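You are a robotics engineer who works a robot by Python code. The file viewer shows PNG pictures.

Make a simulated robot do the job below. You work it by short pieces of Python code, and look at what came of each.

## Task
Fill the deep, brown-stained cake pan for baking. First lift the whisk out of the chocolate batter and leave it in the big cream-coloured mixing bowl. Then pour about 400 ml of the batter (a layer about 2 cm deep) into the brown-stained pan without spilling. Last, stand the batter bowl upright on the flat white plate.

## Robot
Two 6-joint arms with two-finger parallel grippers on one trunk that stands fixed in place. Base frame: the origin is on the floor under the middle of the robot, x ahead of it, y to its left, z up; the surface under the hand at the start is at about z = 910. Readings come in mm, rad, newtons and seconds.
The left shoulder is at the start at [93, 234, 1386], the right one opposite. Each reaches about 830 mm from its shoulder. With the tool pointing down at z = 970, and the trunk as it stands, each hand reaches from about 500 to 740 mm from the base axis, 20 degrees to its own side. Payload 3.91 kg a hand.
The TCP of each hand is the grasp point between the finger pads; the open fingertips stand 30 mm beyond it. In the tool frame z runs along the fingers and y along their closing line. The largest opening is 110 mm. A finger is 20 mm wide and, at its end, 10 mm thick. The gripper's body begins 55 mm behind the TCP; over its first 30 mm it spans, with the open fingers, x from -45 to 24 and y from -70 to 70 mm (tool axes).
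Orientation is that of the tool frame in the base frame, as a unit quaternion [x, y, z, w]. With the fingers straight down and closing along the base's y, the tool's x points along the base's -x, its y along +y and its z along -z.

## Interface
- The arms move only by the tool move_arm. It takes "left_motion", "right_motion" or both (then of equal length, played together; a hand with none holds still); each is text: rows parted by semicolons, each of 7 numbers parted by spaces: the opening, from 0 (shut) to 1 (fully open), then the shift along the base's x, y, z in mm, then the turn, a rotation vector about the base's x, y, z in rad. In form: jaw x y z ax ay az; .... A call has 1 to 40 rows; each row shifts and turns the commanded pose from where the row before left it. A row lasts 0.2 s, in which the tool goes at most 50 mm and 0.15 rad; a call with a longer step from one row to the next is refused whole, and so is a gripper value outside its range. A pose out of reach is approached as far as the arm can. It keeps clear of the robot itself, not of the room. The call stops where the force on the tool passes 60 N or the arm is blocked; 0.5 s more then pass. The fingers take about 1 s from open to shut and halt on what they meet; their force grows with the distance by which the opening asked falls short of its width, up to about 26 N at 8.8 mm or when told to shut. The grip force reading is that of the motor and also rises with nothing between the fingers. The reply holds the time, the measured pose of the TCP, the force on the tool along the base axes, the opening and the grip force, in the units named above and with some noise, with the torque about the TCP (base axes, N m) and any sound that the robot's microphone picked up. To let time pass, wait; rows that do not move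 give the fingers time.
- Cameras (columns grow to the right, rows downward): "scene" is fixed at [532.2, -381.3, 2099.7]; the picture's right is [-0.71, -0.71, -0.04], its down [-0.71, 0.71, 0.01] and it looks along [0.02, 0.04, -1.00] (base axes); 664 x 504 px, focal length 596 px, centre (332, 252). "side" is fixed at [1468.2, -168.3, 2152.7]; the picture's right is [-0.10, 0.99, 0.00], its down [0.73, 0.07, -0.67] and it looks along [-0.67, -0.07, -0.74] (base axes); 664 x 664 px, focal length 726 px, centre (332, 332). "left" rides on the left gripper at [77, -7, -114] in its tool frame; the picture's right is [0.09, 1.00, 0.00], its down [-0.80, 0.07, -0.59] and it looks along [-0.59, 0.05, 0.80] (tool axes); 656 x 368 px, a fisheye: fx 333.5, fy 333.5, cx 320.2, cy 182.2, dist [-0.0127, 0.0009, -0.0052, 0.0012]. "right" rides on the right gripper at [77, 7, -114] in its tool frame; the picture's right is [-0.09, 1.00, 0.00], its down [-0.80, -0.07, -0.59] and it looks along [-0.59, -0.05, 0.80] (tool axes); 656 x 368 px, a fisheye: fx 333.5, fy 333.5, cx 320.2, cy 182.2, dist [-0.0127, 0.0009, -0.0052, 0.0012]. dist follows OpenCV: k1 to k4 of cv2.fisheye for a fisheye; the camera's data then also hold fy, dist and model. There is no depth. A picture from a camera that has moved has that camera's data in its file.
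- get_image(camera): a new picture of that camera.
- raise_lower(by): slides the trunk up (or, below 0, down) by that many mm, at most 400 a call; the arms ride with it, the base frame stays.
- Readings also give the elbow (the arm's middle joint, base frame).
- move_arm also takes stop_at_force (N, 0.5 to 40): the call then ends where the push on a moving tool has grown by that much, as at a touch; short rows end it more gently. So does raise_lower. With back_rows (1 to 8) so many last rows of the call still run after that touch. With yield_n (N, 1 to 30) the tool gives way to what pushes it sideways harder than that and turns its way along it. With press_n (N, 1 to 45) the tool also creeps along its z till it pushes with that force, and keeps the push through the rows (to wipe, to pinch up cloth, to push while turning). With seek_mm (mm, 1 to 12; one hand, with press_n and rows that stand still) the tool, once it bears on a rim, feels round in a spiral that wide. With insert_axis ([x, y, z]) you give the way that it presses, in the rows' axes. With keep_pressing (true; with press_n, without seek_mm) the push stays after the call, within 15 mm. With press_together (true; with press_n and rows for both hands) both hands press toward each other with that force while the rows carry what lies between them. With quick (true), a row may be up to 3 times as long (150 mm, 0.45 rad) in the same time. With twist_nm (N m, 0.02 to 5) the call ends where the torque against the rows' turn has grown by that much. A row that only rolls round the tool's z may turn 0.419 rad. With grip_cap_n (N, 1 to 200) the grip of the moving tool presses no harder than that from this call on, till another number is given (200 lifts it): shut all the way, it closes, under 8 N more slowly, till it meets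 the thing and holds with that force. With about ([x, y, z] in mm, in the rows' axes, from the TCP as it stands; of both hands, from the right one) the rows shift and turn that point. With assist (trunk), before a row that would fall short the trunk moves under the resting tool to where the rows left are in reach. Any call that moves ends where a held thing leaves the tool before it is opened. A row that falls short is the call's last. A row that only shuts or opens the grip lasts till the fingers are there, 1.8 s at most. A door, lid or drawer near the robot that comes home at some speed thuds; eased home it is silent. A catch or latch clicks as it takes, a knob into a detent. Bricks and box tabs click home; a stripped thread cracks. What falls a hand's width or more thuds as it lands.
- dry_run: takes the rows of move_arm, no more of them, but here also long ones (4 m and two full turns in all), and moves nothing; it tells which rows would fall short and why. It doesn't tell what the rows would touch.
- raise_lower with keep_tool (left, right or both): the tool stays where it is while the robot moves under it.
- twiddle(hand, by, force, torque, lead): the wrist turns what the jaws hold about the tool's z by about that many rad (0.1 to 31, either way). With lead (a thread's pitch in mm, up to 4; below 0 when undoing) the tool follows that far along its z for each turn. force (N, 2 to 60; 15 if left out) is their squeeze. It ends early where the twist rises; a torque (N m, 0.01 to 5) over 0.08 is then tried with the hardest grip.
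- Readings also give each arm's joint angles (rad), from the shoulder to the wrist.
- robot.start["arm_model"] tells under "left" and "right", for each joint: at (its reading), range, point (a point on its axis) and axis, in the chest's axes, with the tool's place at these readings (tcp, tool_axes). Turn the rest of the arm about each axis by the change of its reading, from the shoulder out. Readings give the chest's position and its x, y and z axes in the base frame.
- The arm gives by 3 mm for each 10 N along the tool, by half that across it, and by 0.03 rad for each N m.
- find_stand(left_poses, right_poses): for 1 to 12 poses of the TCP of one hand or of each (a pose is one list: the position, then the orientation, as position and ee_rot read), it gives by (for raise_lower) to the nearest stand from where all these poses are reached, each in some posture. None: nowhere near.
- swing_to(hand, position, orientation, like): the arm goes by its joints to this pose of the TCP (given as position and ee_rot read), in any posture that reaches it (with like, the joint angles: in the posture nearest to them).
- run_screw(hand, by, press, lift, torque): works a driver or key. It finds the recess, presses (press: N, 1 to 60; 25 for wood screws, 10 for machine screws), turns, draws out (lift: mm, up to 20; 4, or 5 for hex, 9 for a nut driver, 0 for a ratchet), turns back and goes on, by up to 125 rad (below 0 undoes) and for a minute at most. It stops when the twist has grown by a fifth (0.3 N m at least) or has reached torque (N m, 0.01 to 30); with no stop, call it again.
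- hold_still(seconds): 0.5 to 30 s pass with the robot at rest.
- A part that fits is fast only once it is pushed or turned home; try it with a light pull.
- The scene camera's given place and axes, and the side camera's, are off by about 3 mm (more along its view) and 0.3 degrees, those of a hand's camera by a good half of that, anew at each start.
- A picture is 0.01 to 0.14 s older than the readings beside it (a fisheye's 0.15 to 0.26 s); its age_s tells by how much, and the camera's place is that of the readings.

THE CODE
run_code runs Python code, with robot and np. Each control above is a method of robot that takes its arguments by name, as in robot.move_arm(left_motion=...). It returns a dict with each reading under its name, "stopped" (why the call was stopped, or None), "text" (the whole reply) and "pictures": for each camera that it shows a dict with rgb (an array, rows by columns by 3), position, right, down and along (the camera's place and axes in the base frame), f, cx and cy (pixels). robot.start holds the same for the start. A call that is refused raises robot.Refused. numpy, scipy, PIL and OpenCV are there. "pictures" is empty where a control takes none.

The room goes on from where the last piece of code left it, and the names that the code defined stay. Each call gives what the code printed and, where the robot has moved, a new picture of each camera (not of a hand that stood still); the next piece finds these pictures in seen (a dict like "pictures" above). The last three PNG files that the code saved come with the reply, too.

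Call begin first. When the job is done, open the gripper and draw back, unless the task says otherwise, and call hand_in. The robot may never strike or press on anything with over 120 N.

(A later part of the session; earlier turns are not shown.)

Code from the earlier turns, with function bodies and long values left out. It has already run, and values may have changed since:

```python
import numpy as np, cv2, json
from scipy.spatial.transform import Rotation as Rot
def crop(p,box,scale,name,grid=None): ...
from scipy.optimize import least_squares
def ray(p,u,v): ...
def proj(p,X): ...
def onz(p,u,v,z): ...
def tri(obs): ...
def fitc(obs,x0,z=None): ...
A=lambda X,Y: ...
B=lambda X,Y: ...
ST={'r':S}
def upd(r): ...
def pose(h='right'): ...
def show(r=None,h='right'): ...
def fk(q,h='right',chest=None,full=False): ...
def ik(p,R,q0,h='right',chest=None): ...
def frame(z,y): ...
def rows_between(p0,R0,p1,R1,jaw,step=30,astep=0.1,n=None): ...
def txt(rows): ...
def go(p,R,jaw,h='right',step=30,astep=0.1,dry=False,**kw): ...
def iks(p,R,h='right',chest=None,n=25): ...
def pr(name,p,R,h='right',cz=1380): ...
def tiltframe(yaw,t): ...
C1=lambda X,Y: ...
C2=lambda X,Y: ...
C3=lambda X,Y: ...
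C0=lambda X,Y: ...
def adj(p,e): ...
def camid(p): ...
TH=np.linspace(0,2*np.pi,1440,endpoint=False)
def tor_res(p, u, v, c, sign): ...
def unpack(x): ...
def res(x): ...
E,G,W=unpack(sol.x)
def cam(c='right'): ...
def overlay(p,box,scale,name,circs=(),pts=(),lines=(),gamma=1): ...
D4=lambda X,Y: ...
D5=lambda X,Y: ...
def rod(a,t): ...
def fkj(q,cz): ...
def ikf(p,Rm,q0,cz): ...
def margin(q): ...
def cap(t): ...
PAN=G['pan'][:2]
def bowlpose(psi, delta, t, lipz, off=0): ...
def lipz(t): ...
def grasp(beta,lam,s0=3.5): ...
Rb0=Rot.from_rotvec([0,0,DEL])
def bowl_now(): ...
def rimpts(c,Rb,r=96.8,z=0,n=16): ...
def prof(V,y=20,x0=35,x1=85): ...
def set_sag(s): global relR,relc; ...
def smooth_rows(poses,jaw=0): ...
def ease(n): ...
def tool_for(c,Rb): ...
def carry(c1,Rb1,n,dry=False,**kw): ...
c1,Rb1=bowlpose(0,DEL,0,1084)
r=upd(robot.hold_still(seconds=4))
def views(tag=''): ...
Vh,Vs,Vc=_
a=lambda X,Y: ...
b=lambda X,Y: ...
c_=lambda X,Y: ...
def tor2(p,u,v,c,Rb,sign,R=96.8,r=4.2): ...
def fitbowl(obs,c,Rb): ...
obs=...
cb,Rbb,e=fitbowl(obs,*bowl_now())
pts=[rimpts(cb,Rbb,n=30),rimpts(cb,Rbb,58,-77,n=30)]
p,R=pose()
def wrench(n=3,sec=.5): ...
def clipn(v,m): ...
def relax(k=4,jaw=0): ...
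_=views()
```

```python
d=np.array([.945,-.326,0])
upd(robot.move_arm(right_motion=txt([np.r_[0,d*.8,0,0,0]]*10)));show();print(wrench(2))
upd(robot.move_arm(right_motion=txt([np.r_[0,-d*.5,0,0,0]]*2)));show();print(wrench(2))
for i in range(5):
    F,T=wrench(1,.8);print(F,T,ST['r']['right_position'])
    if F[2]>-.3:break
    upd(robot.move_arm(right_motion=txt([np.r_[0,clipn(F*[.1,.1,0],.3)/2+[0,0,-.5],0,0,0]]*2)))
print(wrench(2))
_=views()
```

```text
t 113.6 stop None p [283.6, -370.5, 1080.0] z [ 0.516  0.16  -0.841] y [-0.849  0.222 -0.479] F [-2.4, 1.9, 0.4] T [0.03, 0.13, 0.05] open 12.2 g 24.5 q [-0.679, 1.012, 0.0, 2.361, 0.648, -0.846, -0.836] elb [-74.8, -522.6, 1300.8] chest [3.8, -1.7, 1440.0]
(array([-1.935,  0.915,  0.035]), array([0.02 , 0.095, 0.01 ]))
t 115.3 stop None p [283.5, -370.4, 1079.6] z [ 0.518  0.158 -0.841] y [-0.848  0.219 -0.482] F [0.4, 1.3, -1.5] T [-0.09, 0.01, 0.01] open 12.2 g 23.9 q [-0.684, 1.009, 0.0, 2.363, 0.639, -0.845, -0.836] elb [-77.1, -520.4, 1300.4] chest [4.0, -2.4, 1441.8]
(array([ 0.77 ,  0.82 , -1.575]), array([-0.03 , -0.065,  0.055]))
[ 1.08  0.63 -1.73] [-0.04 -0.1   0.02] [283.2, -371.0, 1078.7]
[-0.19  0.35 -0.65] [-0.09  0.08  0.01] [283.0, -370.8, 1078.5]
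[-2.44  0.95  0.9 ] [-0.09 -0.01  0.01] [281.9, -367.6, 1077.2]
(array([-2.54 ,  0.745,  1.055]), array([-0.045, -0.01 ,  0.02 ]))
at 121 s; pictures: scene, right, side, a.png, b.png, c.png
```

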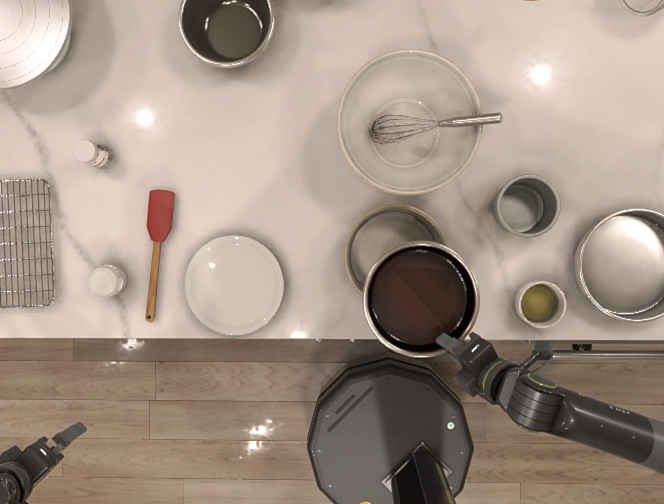

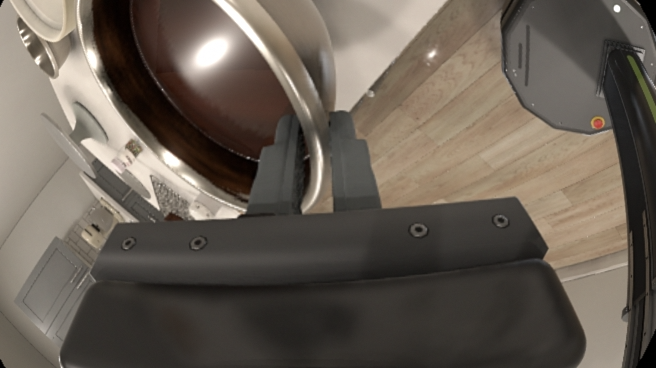

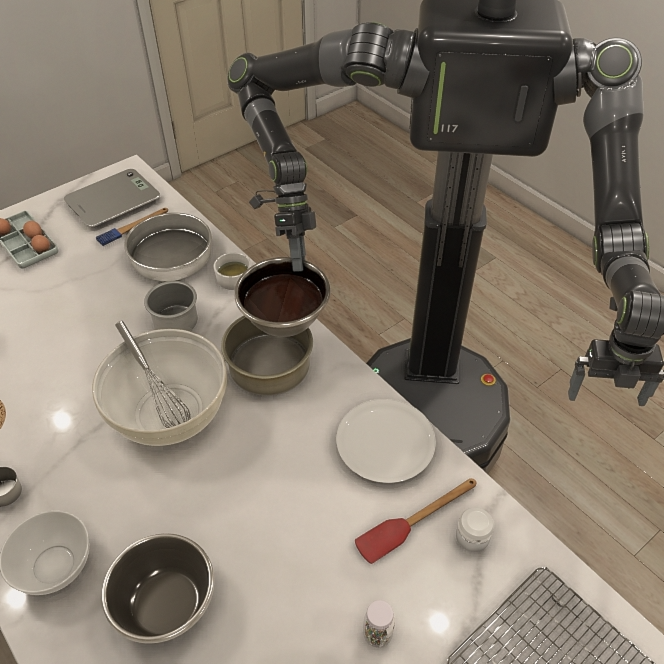

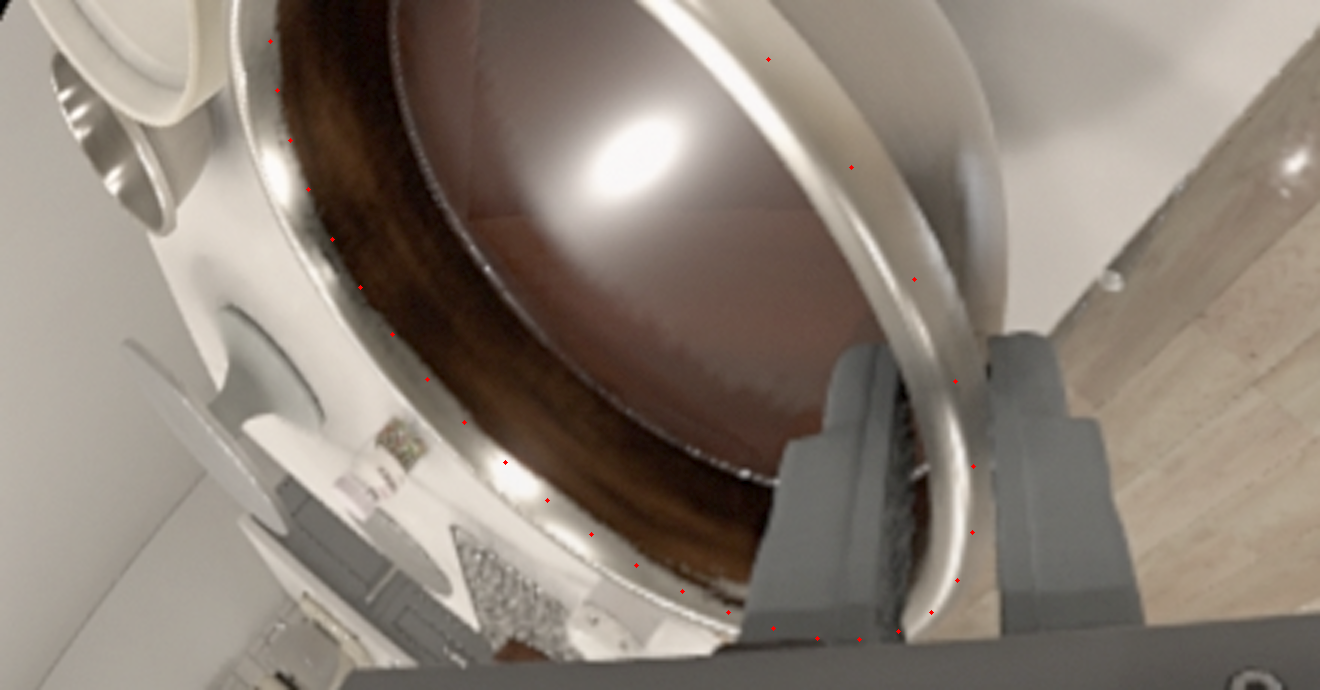

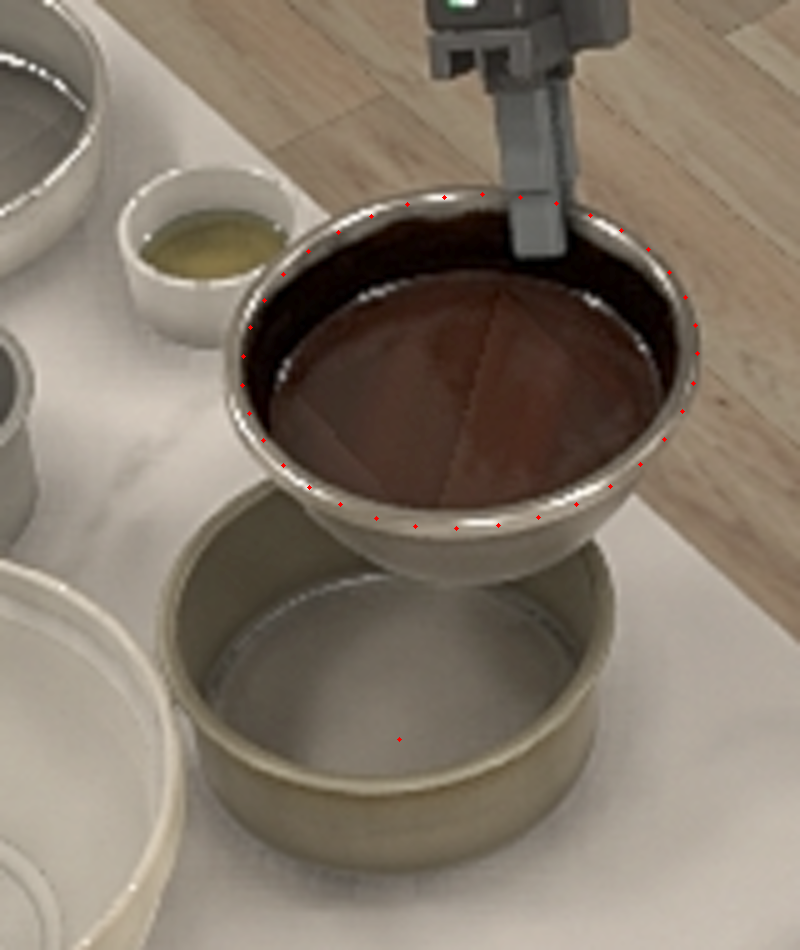

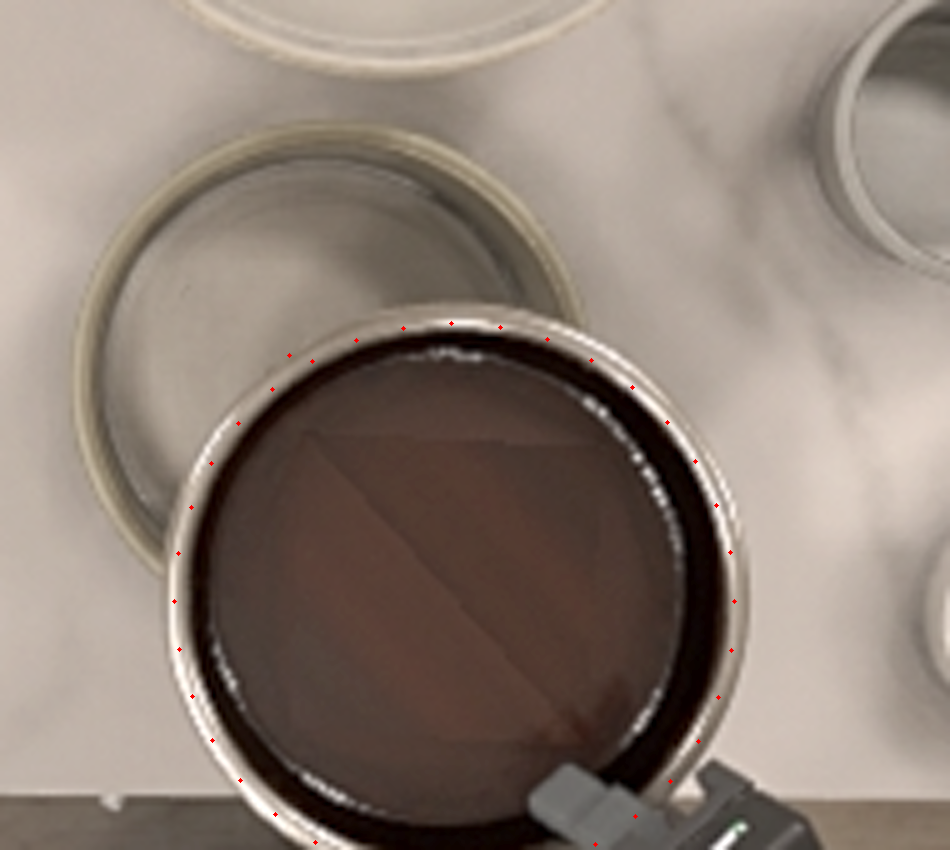

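```python
upd(robot.move_arm(right_motion=txt([np.r_[0,-d*.35,0,0,0]]*2)));print(wrench(1,.8))
upd(robot.move_arm(right_motion='0.1 0 0 0 0 0 0; 0.15 0 0 0 0 0 0; 0.15 0 0 0 0 0 0'));show()
print(wrench(2),ST['r']['right_opening'],ST['r']['right_gripper_force'])
_=views()
```

```text
(array([-2.14,  0.96,  0.51]), array([-0.02, -0.01,  0.02]))
t 124.8 stop None p [284.4, -369.9, 1076.6] z [ 0.514  0.162 -0.842] y [-0.85   0.227 -0.475] F [-0.5, 0.3, -0.5] T [-0.02, 0.03, 0.05] open 16.7 g 0.7 q [-0.679, 1.002, 0.0, 2.356, 0.654, -0.85, -0.848] elb [-73.0, -517.6, 1299.5] chest [3.5, -1.7, 1440.6]
(array([-0.78 ,  0.33 , -0.555]), array([0.005, 0.045, 0.035])) 16.7 0.5
at 126 s; pictures: scene, right, side, a.png, b.png, c.png
```

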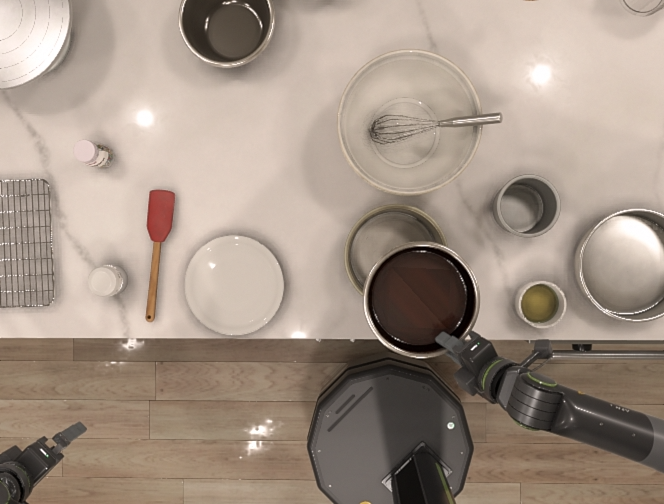

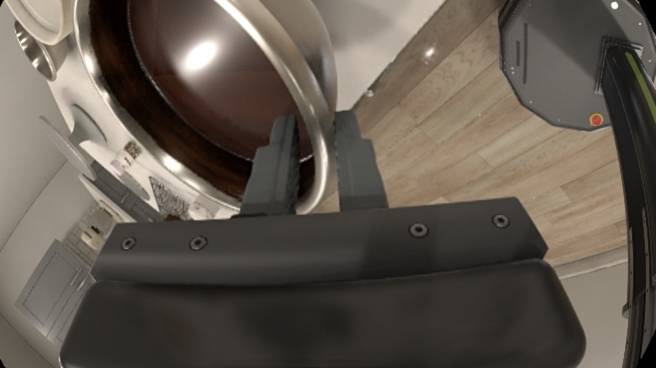

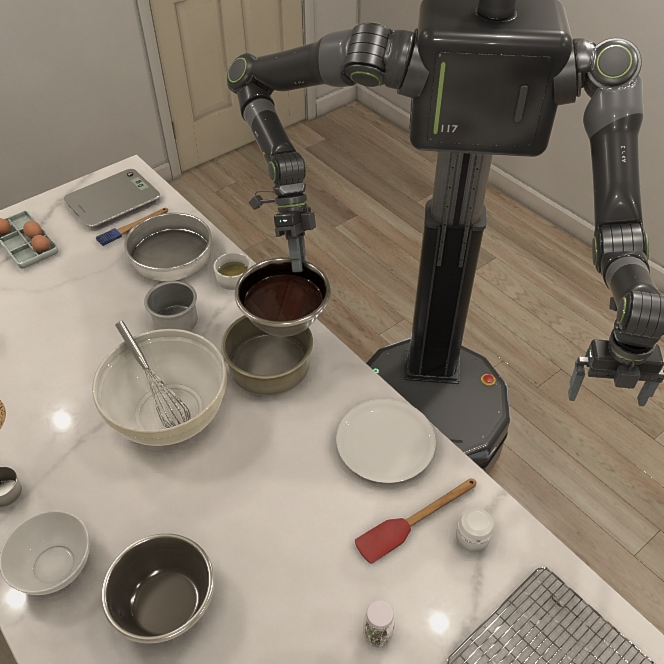

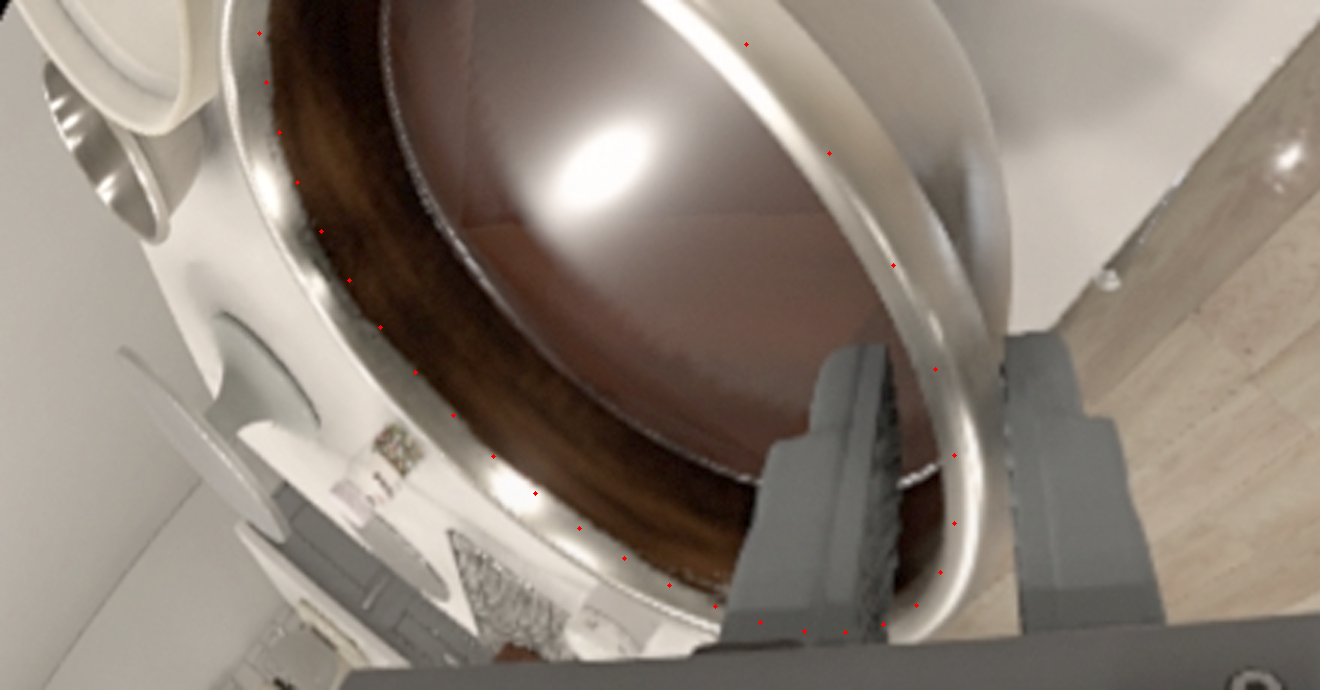

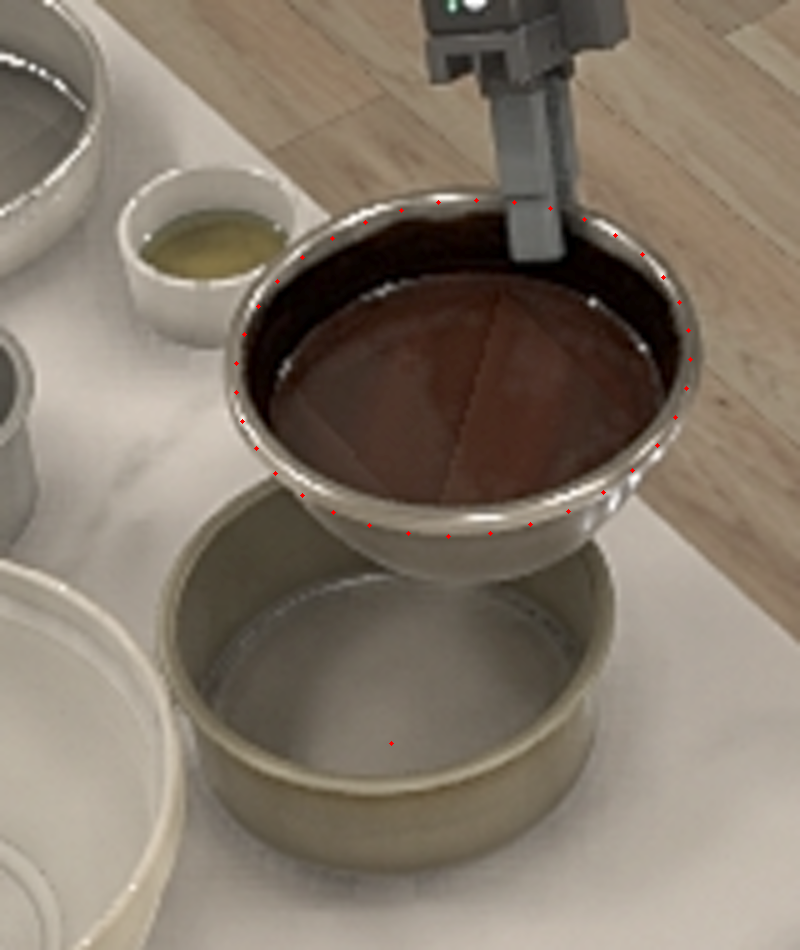

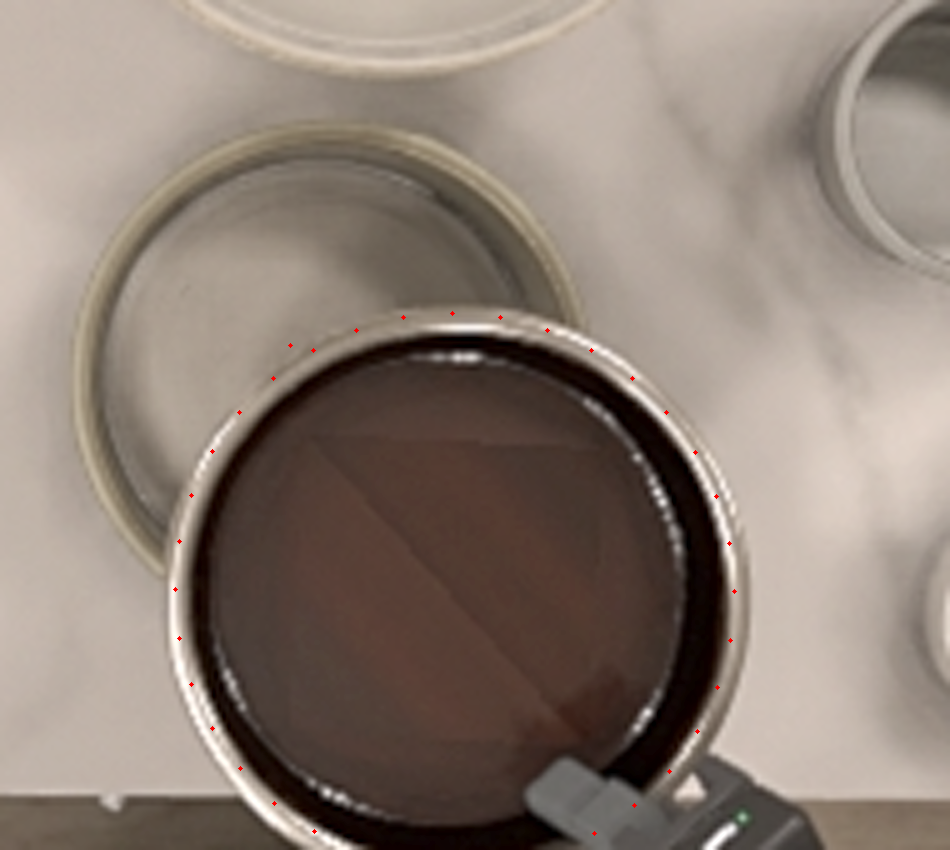

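```python
upd(robot.move_arm(right_motion='0.19 0 0 0 0 0 0; 0.19 0 0 0 0 0 0'));show()
print(wrench(2,.8),ST['r']['right_opening'],ST['r']['right_gripper_force'])
_=views()
```

```text
t 126.8 stop None p [283.8, -369.6, 1076.4] z [ 0.515  0.161 -0.842] y [-0.85   0.225 -0.477] F [-0.1, -0.4, -0.8] T [0.0, -0.01, 0.0] open 20.7 g 0.0 q [-0.677, 0.998, 0.0, 2.356, 0.649, -0.852, -0.85] elb [-76.9, -515.4, 1298.0] chest [4.0, -1.9, 1440.6]
(array([ 0.03 ,  0.005, -0.15 ]), array([ 0.005,  0.005, -0.025])) 20.7 0.1
at 128 s; pictures: scene, right, side, a.png, b.png, c.png
```

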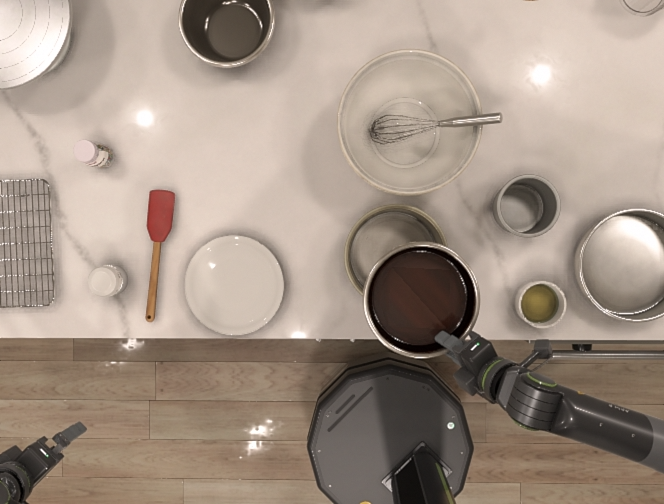

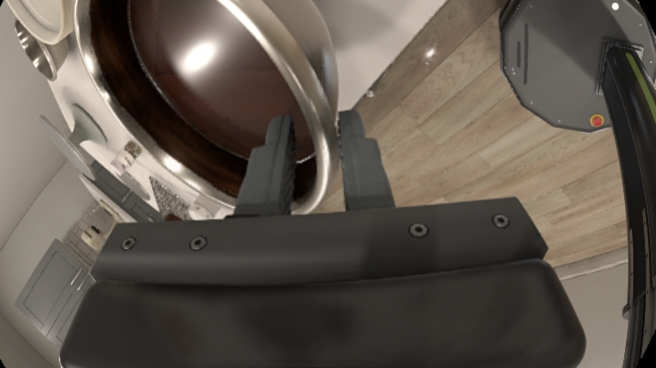

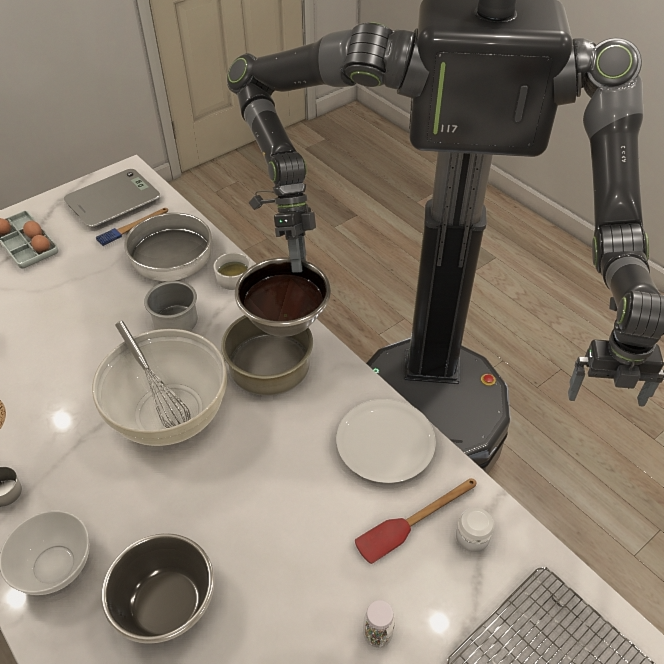

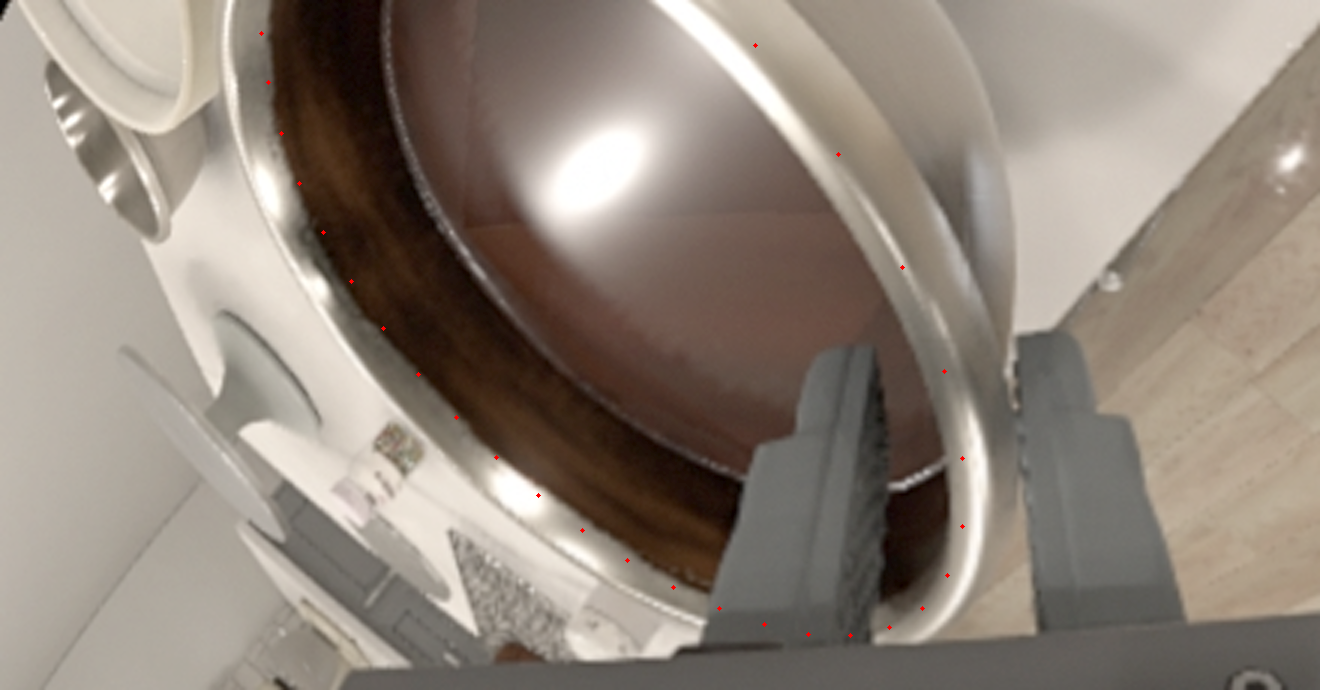

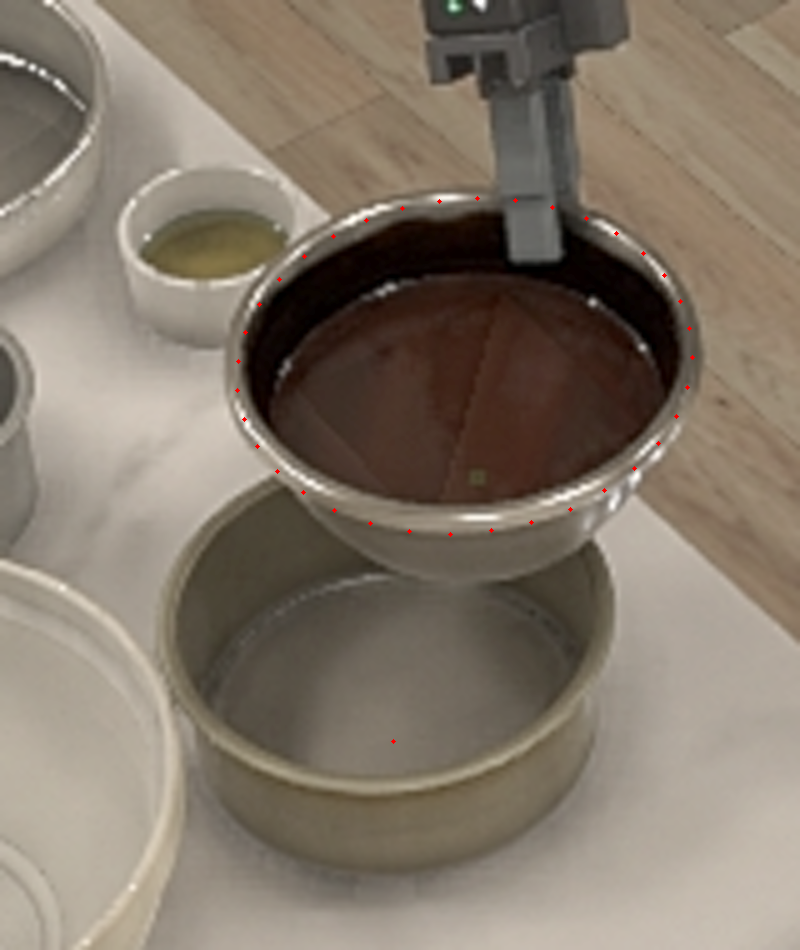

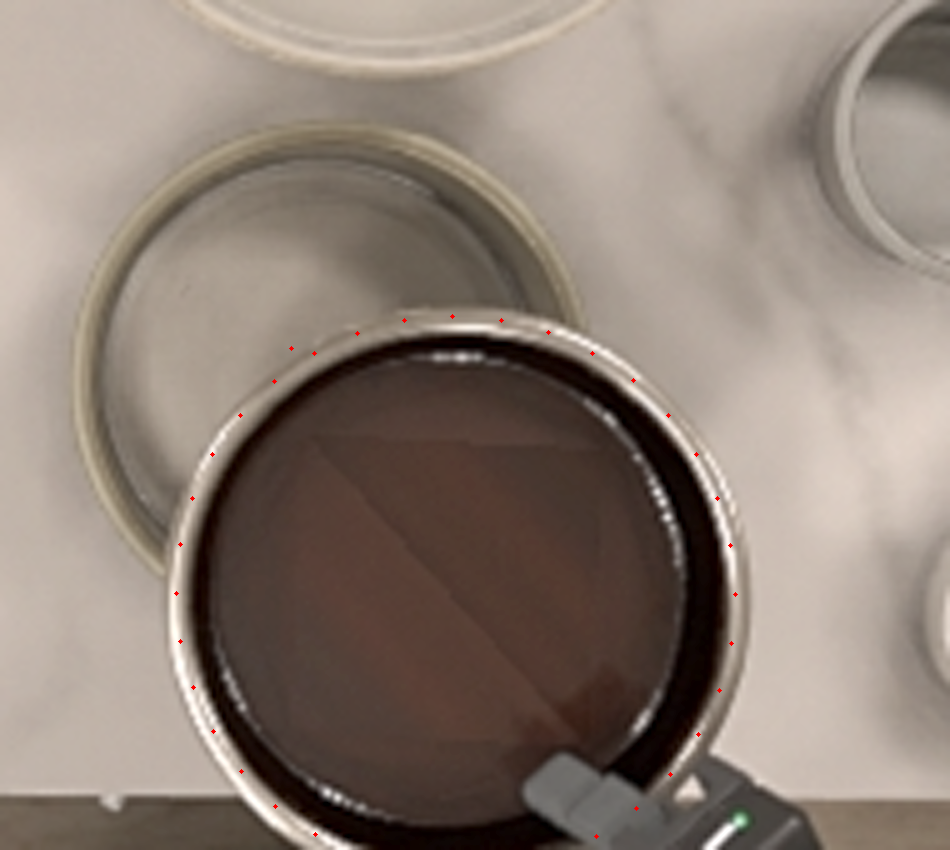

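```python
Vh,Vs,Vc=_
obs=[(o,1) for o in [b(226,372),b(703,355),b(465,190),b(470,535),c_(168,600),c_(751,600),c_(458,307),a(220,50),a(245,190),a(325,330)]]+[(o,-1) for o in [a(652,0),a(800,170),a(890,310),a(948,480),b(470,506)]]
f=lambda x:[tor2(*o,x,Rb0,s) for o,s in obs]
r_=least_squares(f,[378,-391,1062.],loss='soft_l1');cb=r_.x;print(cb,r_.fun.round(1),np.linalg.norm(cb[:2]-PAN))
print(fitbowl(obs,cb,Rb0)[1].apply([0,0,1]))
p,R=pose()
print('rim in tool frame',[ (R.inv().apply(x-p)).round(1) for x in rimpts(cb,Rb0,n=4) if abs(R.inv().apply(x-p)[0])<1.0])
az=np.arctan2(*(cb-p)[[1,0]]);print(np.degrees(az),np.degrees(np.arctan2(*(PAN-cb[:2])[::-1])))
ty,tz=R.apply([0,1,0]),R.apply([0,0,1])
upd(robot.move_arm(right_motion=txt([np.r_[.24,ty*1.6,0,0,0]]*2)));show()
upd(robot.move_arm(right_motion=txt([np.r_[.24,tz*1.5,0,0,0]]*10),stop_at_force=2.5));show()
print(wrench(1,.8))
p,R=pose();relc=R.inv().apply(cb-p);relR=R.inv()*Rb0
print('rim in tool frame',[ (R.inv().apply(x-p)).round(1) for x in rimpts(cb,Rb0,n=4) if abs(R.inv().apply(x-p)[0])<1.0],'tip above batter',(p+R.apply([10,-6,30]))[2]-(cb[2]-34.7))
_=views()
```

```text
[ 379.998 -390.675 1064.458] [ 0.2 -0.2 -0.6  1.5 -0.6  0.1  0.1 -2.2  1.   0.8  1.3 -1.3 -0.4  0.9 -0.1] 84.24396075437123
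[-0.003 -0.014  1.   ]
rim in tool frame [array([  -0.1, -162.7,  106.4]), array([ 0.5,  4.2, 11.7])]
-12.3447367328094 -18.731012115725637
t 129.2 stop None p [279.5, -367.5, 1073.9] z [ 0.511  0.16  -0.844] y [-0.852  0.226 -0.473] F [1.1, 0.4, -0.2] T [-0.02, -0.02, -0.02] open 26.7 g 0.1 q [-0.686, 0.981, 0.0, 2.356, 0.644, -0.853, -0.862] elb [-79.8, -513.5, 1293.4] chest [4.0, -1.9, 1440.6]
t 131.6 stop None p [288.8, -365.1, 1060.4] z [ 0.514  0.162 -0.842] y [-0.85   0.227 -0.475] F [0.5, 0.7, -0.4] T [0.01, 0.0, 0.03] open 26.7 g 0.1 q [-0.639, 0.89, 0.0, 2.316, 0.658, -0.901, -0.953] elb [-83.2, -495.8, 1265.9] chest [4.0, -1.8, 1440.6]
(array([-0.3 ,  0.02, -0.18]), array([ 0.02, -0.02, -0.03]))
rim in tool frame [array([   0.3, -167.1,   89.5]), array([-0.3, -0. , -4.6])] tip above batter 5.789246895221595
at 132 s; pictures: scene, right, side, a.png, b.png, c.png
```

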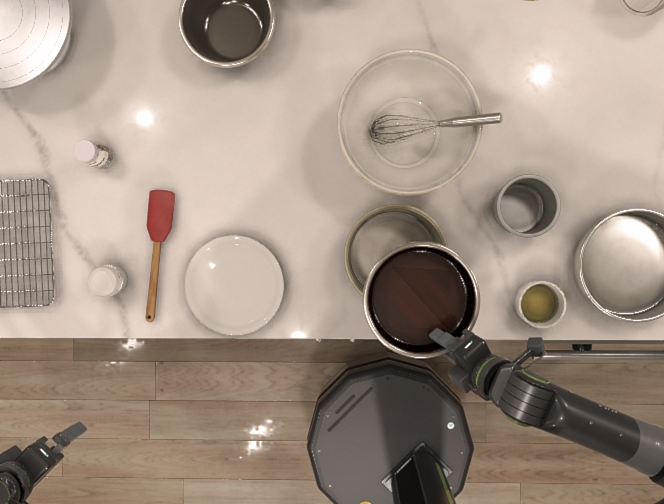

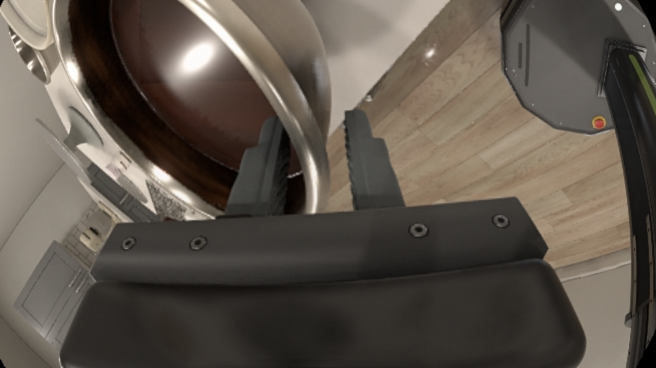

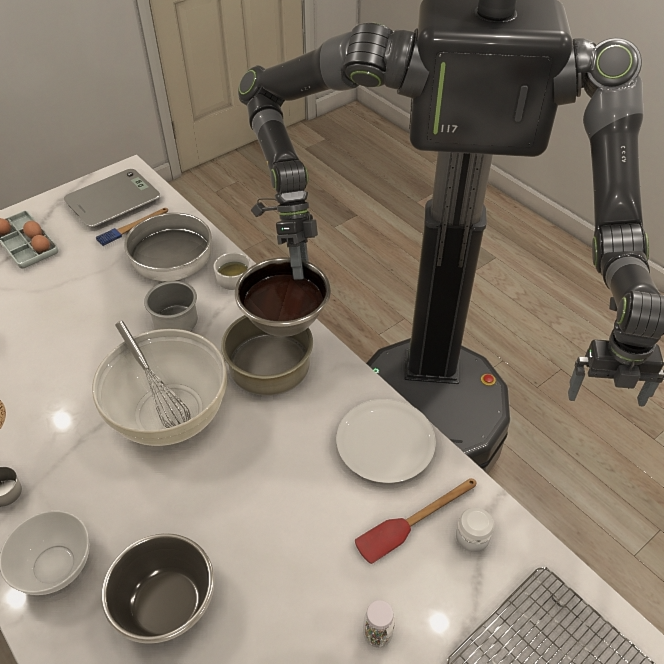

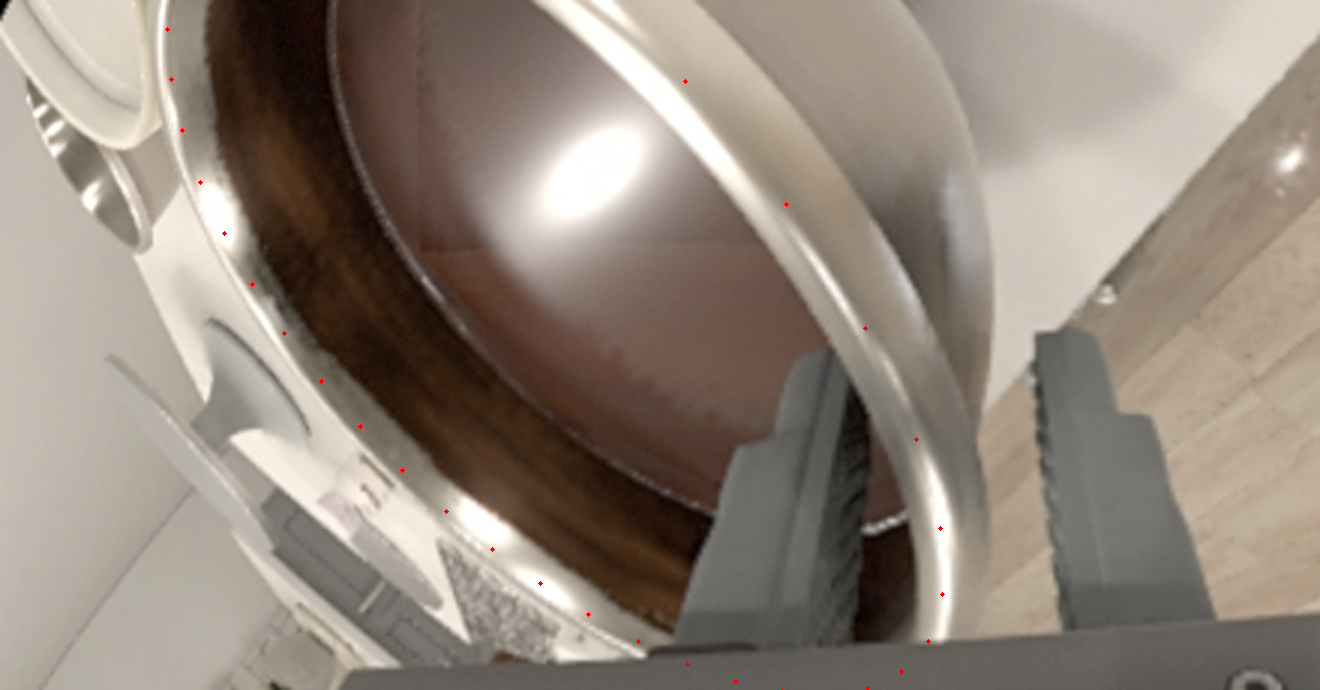

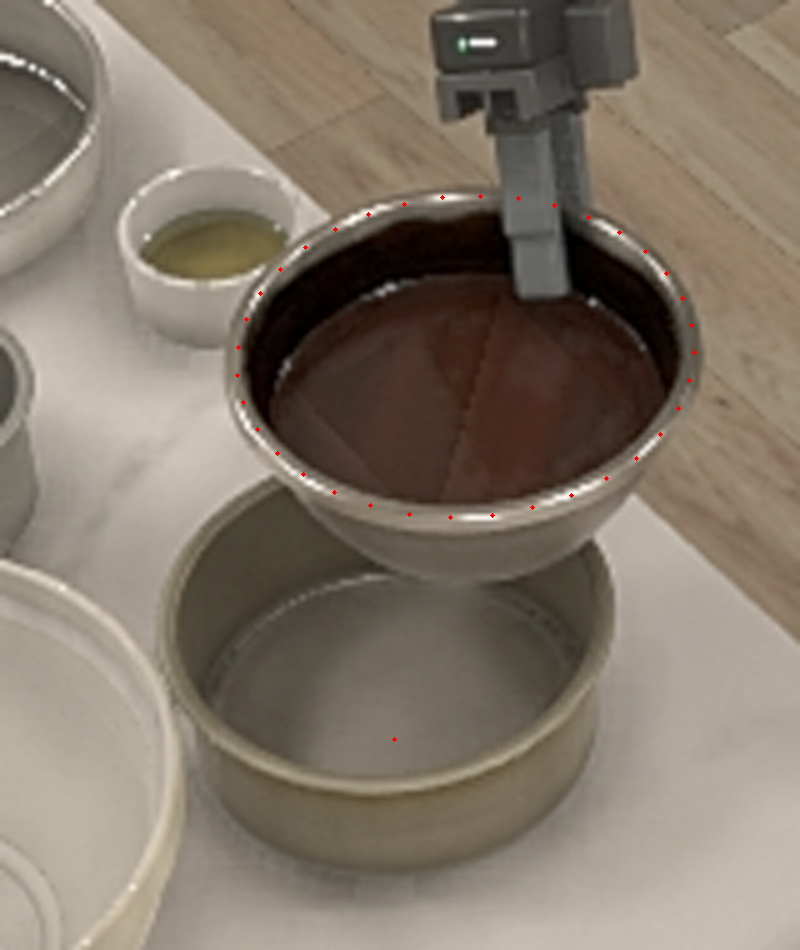

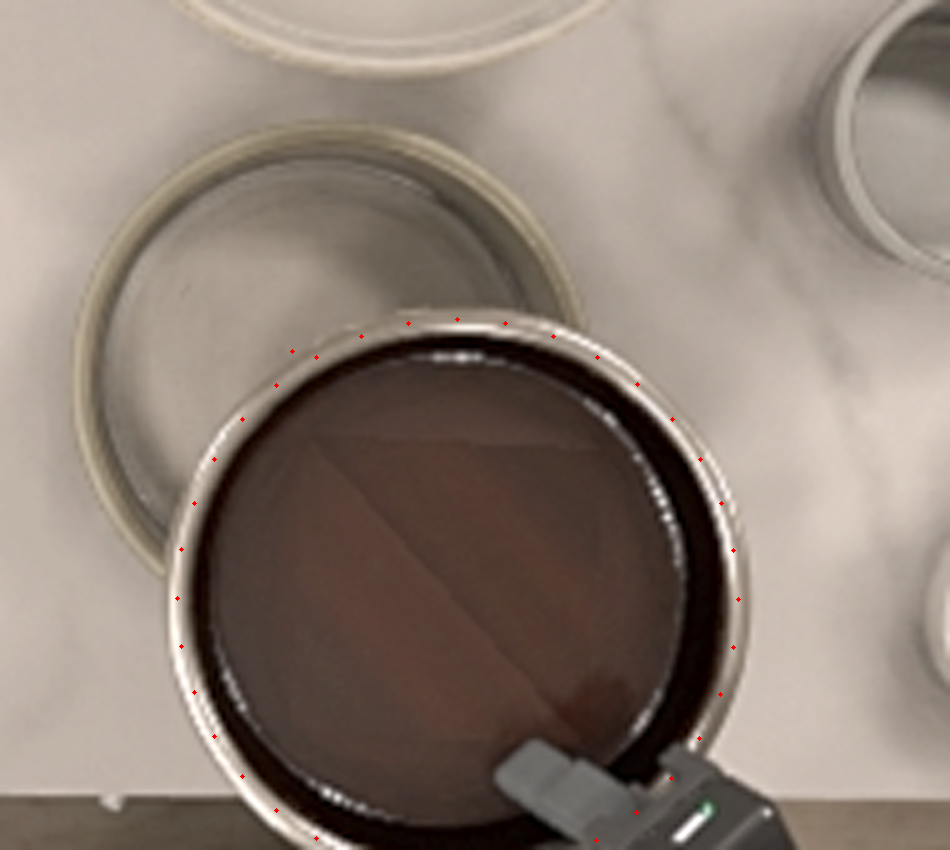

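```python
upd(robot.move_arm(right_motion=txt([np.r_[.24,tz*1.5+ty*.3,0,0,0]]*2)));show()
upd(robot.move_arm(right_motion='0.17 0 0 0 0 0 0; 0.13 0 0 0 0 0 0; 0.09 0 0 0 0 0 0; 0.05 0 0 0 0 0 0; 0 0 0 0 0 0 0; 0 0 0 0 0 0 0'));show()
print(wrench(2))
p,R=pose();relc=R.inv().apply(cb-p)
_=views()
# contact model: lowest bowl height over the pan's rim
DP=np.radians(-18.7);dP=np.array([np.cos(DP),np.sin(DP),0]);axP=np.cross([0,0,1],dP)
OZ=np.array([-77.5,-75,-69,-61,-53,-45,-37,-21,-5]);OR=np.array([56,61,66.5,71.3,76,80.5,84.5,89.5,93.5])
ring=np.array([[PAN[0]+r*np.cos(t),PAN[1]+r*np.sin(t),z] for t in TH[::4] for r,z in [(93.7,985),(94.4,986.4),(95.7,987),(97,986.4)]])
def bowl_at(t,off,zl):
    Rt=Rot.from_rotvec(axP*t);return np.r_[PAN,zl]+off*dP-Rt.apply(96.8*dP),Rt*Rb0
def hits(c,Rb):
    X=Rb.inv().apply(ring-c);return (X[:,2]>OZ[0])&(X[:,2]<0)&(np.hypot(X[:,0],X[:,1])<np.interp(X[:,2],OZ,OR))
def restz(t,off):
    lo,hi=970.,1100.
    for z in np.arange(1090,970,-2.):
        if hits(*bowl_at(t,off,z)).any(): lo,hi=z,z+2;break
    for i in range(5):
        z=(lo+hi)/2
        if hits(*bowl_at(t,off,z)).any(): lo=z
        else: hi=z
    return hi
for off in (12,20,30):
    for dg in (0,8,16,24,30,36,42):
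        t=np.radians(dg);z=restz(t,off);c,Rb=bowl_at(t,off,z);h=ring[hits(*bowl_at(t,off,z-.3))]
        low=min((c+Rb.apply([r,0,zz]))[2] for r,zz in zip(OR,OZ))
        print(off,dg,round(z,1),'contact along',round(((h[:,:2]-PAN)@dP[:2]).mean()),'low',round(low),'bowl frame',Rb.inv().apply(h[0]-c).round())
```

```text
t 133.0 stop None p [290.6, -364.6, 1057.8] z [ 0.514  0.159 -0.843] y [-0.85   0.226 -0.475] F [-0.5, 0.3, -0.6] T [0.02, 0.0, -0.02] open 26.7 g 0.1 q [-0.63, 0.874, 0.0, 2.307, 0.66, -0.908, -0.969] elb [-78.1, -489.6, 1260.9] chest [4.0, -1.8, 1440.6]
t 135.2 stop None p [289.2, -366.4, 1058.1] z [ 0.5    0.163 -0.85 ] y [-0.858  0.225 -0.462] F [-0.7, 0.8, -0.7] T [0.08, 0.47, 0.03] open 12.2 g 18.5 q [-0.628, 0.881, 0.0, 2.306, 0.672, -0.918, -0.969] elb [-79.1, -496.8, 1260.3] chest [4.5, -2.3, 1440.8]
(array([-1.115,  0.795, -0.18 ]), array([0.06 , 0.475, 0.04 ]))
12 0 1064.5 contact along -90 low 987 bowl frame [ 10.  55. -78.]
12 8 1052.4 contact along -80 low 981 bowl frame [ 19.  53. -77.]
12 16 1041.0 contact along -81 low 978 bowl frame [ 27.  49. -78.]
12 24 1029.8 contact along -82 low 976 bowl frame [ 32.  46. -78.]
12 30 1021.2 contact along -83 low 974 bowl frame [ 35.  44. -77.]
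12 36 1012.8 contact along -84 low 973 bowl frame [ 38.  42. -77.]
12 42 1003.9 contact along -84 low 972 bowl frame [ 40.  41. -77.]
20 0 1064.5 contact along -90 low 987 bowl frame [  2.  55. -78.]
20 8 1051.5 contact along -79 low 980 bowl frame [ 12.  55. -78.]
20 16 1039.1 contact along -79 low 976 bowl frame [ 21.  52. -78.]
20 24 1027.1 contact along -80 low 973 bowl frame [ 26.  50. -77.]
20 30 1018.0 contact along -81 low 971 bowl frame [ 29.  49. -77.]
20 36 1008.8 contact along -81 low 969 bowl frame [ 32.  47. -77.]
20 42 999.2 contact along -81 low 967 bowl frame [ 34.  47. -77.]
30 0 1064.5 contact along -90 low 987 bowl frame [ -8.  56. -78.]
30 8 1050.1 contact along -78 low 979 bowl frame [  3.  57. -77.]
30 16 1036.6 contact along -78 low 973 bowl frame [ 11.  54. -78.]
30 24 1023.5 contact along -78 low 969 bowl frame [ 18.  54. -77.]
30 30 1013.6 contact along -78 low 967 bowl frame [ 21.  53. -77.]
30 36 1003.4 contact along -78 low 964 bowl frame [ 24.  53. -77.]
30 42 992.8 contact along -78 low 961 bowl frame [ 25.  53. -76.]
at 136 s; pictures: scene, right, side, a.png, b.png, c.png
```

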